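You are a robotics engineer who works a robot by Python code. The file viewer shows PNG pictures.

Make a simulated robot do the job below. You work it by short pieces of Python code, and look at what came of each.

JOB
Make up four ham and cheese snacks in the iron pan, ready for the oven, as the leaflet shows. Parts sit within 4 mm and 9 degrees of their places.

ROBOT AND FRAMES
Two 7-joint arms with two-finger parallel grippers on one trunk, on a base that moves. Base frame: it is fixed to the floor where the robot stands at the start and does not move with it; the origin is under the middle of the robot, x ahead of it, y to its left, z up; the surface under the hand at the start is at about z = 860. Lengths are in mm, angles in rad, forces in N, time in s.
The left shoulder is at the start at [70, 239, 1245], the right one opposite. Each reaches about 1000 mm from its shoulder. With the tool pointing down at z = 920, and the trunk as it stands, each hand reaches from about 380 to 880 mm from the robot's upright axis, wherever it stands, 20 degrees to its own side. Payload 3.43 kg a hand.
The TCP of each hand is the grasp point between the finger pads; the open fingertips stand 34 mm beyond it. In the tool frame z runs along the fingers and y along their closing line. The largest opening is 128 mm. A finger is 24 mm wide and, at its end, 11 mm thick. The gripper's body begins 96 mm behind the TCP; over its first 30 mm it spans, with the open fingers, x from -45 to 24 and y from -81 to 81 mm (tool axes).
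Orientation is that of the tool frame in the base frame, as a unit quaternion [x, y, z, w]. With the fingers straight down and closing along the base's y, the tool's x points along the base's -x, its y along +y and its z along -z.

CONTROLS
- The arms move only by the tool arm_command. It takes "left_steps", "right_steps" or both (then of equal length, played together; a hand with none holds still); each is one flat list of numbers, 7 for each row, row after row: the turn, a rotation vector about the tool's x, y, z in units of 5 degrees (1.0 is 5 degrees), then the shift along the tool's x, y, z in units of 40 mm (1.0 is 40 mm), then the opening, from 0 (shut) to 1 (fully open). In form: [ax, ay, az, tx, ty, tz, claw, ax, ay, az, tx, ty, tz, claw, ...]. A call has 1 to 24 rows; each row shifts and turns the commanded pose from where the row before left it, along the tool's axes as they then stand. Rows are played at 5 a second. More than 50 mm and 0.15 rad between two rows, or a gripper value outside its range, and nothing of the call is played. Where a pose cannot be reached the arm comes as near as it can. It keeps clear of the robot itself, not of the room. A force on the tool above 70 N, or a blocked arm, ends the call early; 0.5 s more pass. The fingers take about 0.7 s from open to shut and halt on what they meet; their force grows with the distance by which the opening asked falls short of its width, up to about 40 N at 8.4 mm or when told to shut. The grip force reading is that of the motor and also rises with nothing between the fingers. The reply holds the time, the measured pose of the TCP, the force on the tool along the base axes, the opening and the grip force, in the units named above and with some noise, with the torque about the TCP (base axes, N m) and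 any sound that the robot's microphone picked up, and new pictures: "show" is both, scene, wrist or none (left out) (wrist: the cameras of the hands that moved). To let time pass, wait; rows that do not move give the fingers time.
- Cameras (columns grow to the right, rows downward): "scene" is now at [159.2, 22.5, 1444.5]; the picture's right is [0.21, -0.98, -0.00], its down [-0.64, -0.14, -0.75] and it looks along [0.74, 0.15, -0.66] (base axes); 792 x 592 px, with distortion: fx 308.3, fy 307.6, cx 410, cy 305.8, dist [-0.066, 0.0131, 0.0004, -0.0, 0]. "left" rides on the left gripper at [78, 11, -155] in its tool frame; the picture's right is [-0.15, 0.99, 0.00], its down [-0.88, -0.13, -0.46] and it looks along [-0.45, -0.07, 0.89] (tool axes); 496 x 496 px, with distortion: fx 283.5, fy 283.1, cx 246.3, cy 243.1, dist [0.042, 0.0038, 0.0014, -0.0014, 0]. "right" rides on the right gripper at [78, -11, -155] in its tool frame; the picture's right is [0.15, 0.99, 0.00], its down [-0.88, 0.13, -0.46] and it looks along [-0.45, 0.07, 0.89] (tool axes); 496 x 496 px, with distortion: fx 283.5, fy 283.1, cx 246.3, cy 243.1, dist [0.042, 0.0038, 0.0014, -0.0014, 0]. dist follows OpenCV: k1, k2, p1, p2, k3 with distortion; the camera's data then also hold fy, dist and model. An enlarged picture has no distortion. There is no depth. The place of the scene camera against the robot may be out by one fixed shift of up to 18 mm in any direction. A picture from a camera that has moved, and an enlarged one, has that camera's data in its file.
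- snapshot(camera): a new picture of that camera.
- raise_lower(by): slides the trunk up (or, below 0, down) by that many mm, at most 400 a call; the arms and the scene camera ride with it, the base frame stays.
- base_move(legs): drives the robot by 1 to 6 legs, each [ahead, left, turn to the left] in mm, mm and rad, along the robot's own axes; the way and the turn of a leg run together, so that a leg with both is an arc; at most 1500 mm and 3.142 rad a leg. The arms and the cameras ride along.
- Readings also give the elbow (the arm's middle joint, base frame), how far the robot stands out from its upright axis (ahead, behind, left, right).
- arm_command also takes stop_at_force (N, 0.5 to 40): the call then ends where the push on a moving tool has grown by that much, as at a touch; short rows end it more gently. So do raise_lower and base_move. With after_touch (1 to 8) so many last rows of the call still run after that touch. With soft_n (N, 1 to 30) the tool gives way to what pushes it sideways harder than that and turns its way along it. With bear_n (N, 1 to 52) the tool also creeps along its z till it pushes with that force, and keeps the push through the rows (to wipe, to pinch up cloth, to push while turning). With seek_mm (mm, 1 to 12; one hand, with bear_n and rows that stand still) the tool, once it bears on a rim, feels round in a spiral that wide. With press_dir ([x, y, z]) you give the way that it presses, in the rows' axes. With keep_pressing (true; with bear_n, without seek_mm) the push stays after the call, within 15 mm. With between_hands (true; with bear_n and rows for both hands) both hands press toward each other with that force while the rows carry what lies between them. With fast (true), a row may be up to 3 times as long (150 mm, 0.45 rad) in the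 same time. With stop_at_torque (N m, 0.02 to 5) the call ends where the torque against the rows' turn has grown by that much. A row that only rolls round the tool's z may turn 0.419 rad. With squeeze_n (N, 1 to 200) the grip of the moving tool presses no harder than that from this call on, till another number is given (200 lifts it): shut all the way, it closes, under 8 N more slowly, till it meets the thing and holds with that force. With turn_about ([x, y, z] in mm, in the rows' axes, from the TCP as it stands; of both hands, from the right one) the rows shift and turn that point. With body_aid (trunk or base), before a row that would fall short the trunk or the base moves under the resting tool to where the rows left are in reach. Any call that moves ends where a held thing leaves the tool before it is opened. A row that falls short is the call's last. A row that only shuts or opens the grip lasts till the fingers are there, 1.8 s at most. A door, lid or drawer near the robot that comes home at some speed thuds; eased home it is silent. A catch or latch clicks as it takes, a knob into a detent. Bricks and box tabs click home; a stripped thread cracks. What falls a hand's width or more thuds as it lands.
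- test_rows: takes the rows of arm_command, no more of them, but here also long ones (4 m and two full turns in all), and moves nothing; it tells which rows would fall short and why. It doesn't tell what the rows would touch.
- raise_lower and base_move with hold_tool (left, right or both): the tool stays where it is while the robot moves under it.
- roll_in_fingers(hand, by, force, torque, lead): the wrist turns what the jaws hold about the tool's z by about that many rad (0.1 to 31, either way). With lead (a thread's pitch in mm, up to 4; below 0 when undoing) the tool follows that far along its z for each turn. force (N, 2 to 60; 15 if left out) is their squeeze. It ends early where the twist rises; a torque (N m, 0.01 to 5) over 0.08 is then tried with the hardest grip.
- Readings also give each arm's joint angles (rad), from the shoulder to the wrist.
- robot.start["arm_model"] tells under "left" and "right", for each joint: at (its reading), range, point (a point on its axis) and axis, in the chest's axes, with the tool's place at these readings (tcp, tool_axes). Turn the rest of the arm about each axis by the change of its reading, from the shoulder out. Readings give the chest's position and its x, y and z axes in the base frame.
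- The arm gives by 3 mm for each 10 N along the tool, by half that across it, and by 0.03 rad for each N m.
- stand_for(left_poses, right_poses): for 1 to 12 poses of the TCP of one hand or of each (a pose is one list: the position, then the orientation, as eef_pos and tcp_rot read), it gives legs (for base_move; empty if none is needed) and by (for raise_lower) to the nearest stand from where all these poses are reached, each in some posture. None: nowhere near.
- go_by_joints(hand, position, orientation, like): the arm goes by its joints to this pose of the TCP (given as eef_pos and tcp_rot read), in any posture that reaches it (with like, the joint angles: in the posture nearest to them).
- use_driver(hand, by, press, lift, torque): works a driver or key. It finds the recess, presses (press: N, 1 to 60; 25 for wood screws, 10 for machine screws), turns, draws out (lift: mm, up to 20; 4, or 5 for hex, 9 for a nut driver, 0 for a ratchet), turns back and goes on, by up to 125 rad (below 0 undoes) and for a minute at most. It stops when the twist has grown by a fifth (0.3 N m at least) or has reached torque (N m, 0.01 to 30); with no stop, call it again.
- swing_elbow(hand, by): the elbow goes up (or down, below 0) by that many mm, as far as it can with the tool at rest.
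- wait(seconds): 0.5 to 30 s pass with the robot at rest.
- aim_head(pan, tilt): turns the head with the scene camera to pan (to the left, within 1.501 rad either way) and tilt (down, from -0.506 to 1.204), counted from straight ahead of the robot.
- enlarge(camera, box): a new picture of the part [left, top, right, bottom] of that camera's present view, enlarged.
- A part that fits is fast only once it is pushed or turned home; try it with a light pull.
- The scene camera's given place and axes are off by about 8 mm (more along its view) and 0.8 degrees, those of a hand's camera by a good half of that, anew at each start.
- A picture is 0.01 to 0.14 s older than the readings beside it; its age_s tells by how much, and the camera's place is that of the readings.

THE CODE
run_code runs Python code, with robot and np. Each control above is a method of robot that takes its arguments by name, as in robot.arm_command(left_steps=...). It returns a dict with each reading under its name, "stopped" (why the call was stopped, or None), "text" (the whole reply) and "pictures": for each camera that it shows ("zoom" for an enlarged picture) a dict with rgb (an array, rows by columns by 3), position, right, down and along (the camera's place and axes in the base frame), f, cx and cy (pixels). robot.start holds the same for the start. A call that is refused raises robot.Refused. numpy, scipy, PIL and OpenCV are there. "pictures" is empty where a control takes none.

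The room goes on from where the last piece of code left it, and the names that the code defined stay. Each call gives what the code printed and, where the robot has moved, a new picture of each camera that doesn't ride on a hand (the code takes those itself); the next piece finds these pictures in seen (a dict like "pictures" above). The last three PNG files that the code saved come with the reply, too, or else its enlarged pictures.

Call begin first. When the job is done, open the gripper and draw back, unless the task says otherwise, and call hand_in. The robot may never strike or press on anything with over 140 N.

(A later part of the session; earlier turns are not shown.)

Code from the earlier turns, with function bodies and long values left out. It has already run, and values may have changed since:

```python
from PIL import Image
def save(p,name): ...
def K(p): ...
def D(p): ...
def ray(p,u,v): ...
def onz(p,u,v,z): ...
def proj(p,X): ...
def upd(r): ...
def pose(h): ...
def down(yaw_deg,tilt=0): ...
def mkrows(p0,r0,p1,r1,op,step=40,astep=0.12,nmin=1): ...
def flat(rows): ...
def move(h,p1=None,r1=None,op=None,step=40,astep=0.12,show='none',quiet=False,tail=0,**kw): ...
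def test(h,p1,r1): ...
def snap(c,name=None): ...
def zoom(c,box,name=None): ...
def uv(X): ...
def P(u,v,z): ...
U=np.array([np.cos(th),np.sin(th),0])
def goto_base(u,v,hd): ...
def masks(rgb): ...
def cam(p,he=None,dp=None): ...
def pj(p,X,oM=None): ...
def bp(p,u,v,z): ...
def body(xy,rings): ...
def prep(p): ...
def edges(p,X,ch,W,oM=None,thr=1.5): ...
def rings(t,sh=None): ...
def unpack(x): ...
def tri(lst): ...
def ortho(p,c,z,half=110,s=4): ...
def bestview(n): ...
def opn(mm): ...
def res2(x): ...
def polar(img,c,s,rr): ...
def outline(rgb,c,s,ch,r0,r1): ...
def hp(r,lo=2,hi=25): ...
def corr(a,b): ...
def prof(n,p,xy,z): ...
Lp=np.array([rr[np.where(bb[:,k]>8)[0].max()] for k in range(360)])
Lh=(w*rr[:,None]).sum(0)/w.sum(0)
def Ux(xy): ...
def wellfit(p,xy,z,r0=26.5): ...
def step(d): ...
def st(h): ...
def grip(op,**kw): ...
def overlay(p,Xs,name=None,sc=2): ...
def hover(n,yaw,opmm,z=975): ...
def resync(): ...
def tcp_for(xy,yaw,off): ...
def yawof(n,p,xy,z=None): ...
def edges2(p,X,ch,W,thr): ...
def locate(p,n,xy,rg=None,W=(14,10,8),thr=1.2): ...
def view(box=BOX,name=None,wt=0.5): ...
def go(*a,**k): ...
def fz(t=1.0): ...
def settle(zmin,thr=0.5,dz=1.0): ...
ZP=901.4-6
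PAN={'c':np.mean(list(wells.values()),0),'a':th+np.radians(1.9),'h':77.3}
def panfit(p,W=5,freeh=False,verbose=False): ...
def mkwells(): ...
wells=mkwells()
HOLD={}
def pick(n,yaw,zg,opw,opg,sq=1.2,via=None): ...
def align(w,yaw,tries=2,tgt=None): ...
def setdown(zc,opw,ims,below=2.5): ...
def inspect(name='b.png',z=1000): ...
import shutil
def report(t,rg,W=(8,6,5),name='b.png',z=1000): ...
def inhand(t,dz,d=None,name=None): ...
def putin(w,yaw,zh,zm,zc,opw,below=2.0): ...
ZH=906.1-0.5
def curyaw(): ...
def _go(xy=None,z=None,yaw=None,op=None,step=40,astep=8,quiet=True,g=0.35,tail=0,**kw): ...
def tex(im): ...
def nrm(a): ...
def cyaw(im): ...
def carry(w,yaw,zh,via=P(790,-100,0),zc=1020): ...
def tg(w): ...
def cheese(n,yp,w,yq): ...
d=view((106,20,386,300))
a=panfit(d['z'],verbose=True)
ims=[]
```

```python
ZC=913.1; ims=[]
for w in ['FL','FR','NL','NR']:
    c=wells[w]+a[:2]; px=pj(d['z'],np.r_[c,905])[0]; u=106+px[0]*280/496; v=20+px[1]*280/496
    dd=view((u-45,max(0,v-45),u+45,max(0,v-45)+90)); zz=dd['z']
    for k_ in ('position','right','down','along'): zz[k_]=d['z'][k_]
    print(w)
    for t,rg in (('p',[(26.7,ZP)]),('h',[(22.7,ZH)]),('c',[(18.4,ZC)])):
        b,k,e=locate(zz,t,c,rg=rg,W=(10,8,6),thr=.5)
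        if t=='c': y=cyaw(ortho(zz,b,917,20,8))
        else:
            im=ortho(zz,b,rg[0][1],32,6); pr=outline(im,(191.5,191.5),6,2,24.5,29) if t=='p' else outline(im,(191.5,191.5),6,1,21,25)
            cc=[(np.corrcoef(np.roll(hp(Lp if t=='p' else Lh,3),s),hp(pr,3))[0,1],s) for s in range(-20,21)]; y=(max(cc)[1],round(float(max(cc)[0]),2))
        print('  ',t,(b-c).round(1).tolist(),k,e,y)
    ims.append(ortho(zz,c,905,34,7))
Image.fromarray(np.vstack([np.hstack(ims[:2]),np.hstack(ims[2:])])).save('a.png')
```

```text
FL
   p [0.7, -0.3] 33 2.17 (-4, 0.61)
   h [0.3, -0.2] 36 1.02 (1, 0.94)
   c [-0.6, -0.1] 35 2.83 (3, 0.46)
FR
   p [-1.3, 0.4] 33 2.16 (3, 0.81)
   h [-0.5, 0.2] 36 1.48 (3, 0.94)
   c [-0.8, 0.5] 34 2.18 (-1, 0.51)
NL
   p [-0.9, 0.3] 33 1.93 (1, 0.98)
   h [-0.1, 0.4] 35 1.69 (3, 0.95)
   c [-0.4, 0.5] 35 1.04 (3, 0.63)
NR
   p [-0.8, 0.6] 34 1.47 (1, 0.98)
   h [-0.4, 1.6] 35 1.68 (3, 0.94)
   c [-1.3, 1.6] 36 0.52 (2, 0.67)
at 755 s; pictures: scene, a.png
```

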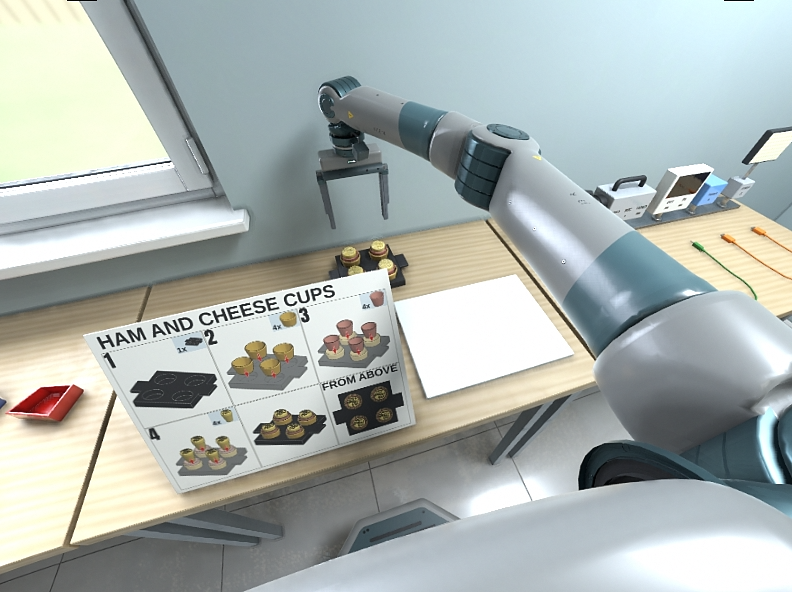

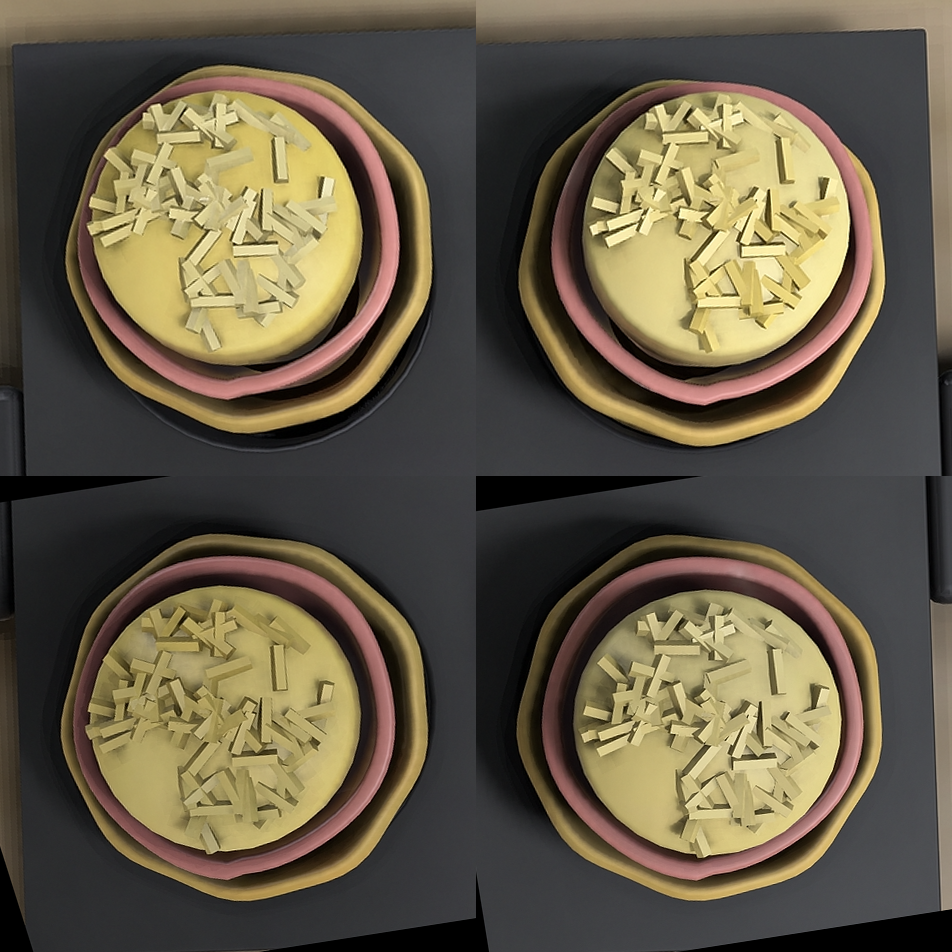

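```python
go(z=1080,op=1.0,step=20); go(P(800,-120,0),1120,0); go(P(620,-260,0),1150,0,quiet=False)
r=upd(robot.raise_lower(by=120)); upd(robot.wait(seconds=2)); st('right')
zoom('scene',[315,190,425,290],'a.png')
```

```text
t 760.0 pos [ 654.5 -146.5 1149.2] uv [ 618.  -260.7] ypr [ 0.3 -0.   0.1] F [-0.7, 0.2, -1.4] open 127.8 gF 0.1 []
   err [-1.9 -1.  -0.8]
t 764.0 pos [ 654.4 -147.4 1269.1] uv [ 617.7 -261.6] ypr [ 0.3 -0.   0.2] F [0.2, 0.2, 0.2] open 127.8 gF 0.0 []
at 764 s; pictures: scene, a.png
```

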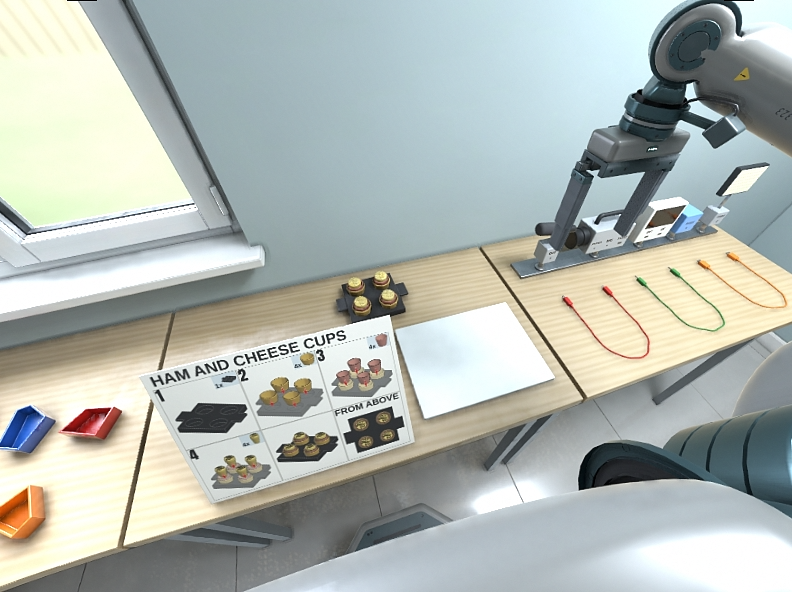

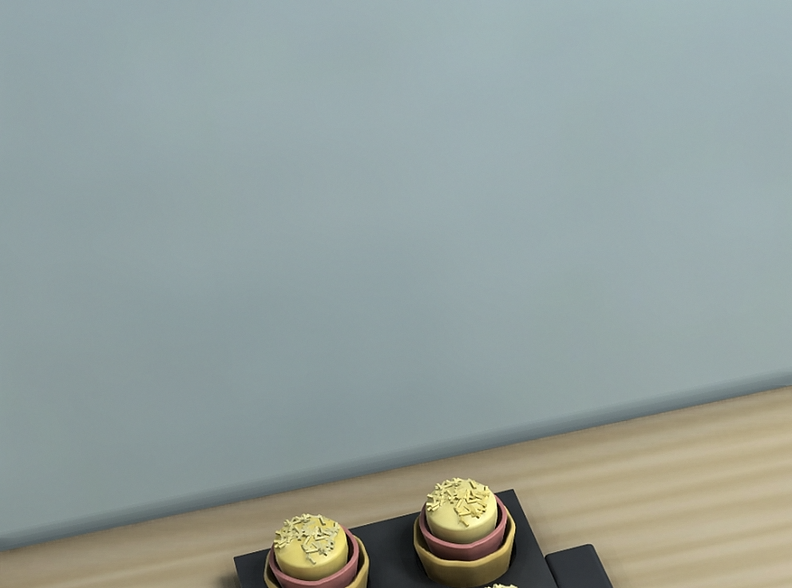

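```python
zoom('scene',[325,255,420,326],'a.png')
```

```text
at 764 s; pictures: a.png
```

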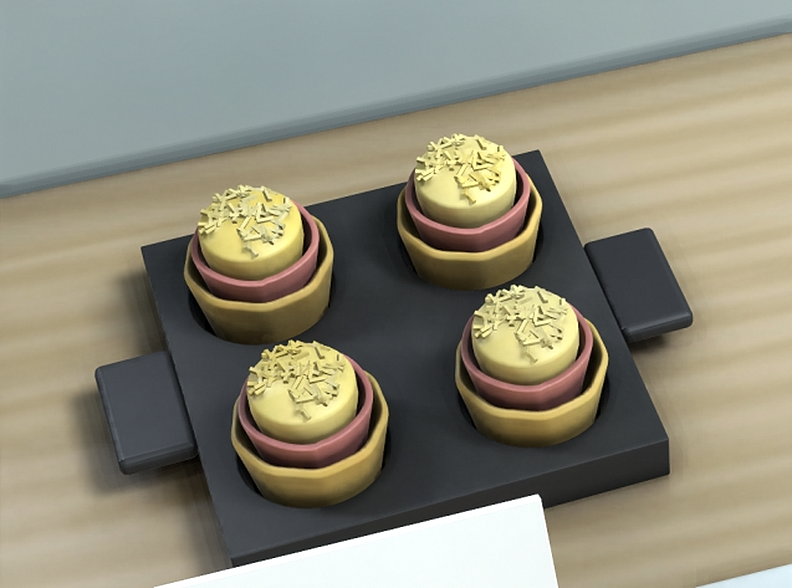

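Request:
hand_in()

```text
Handed in.
```

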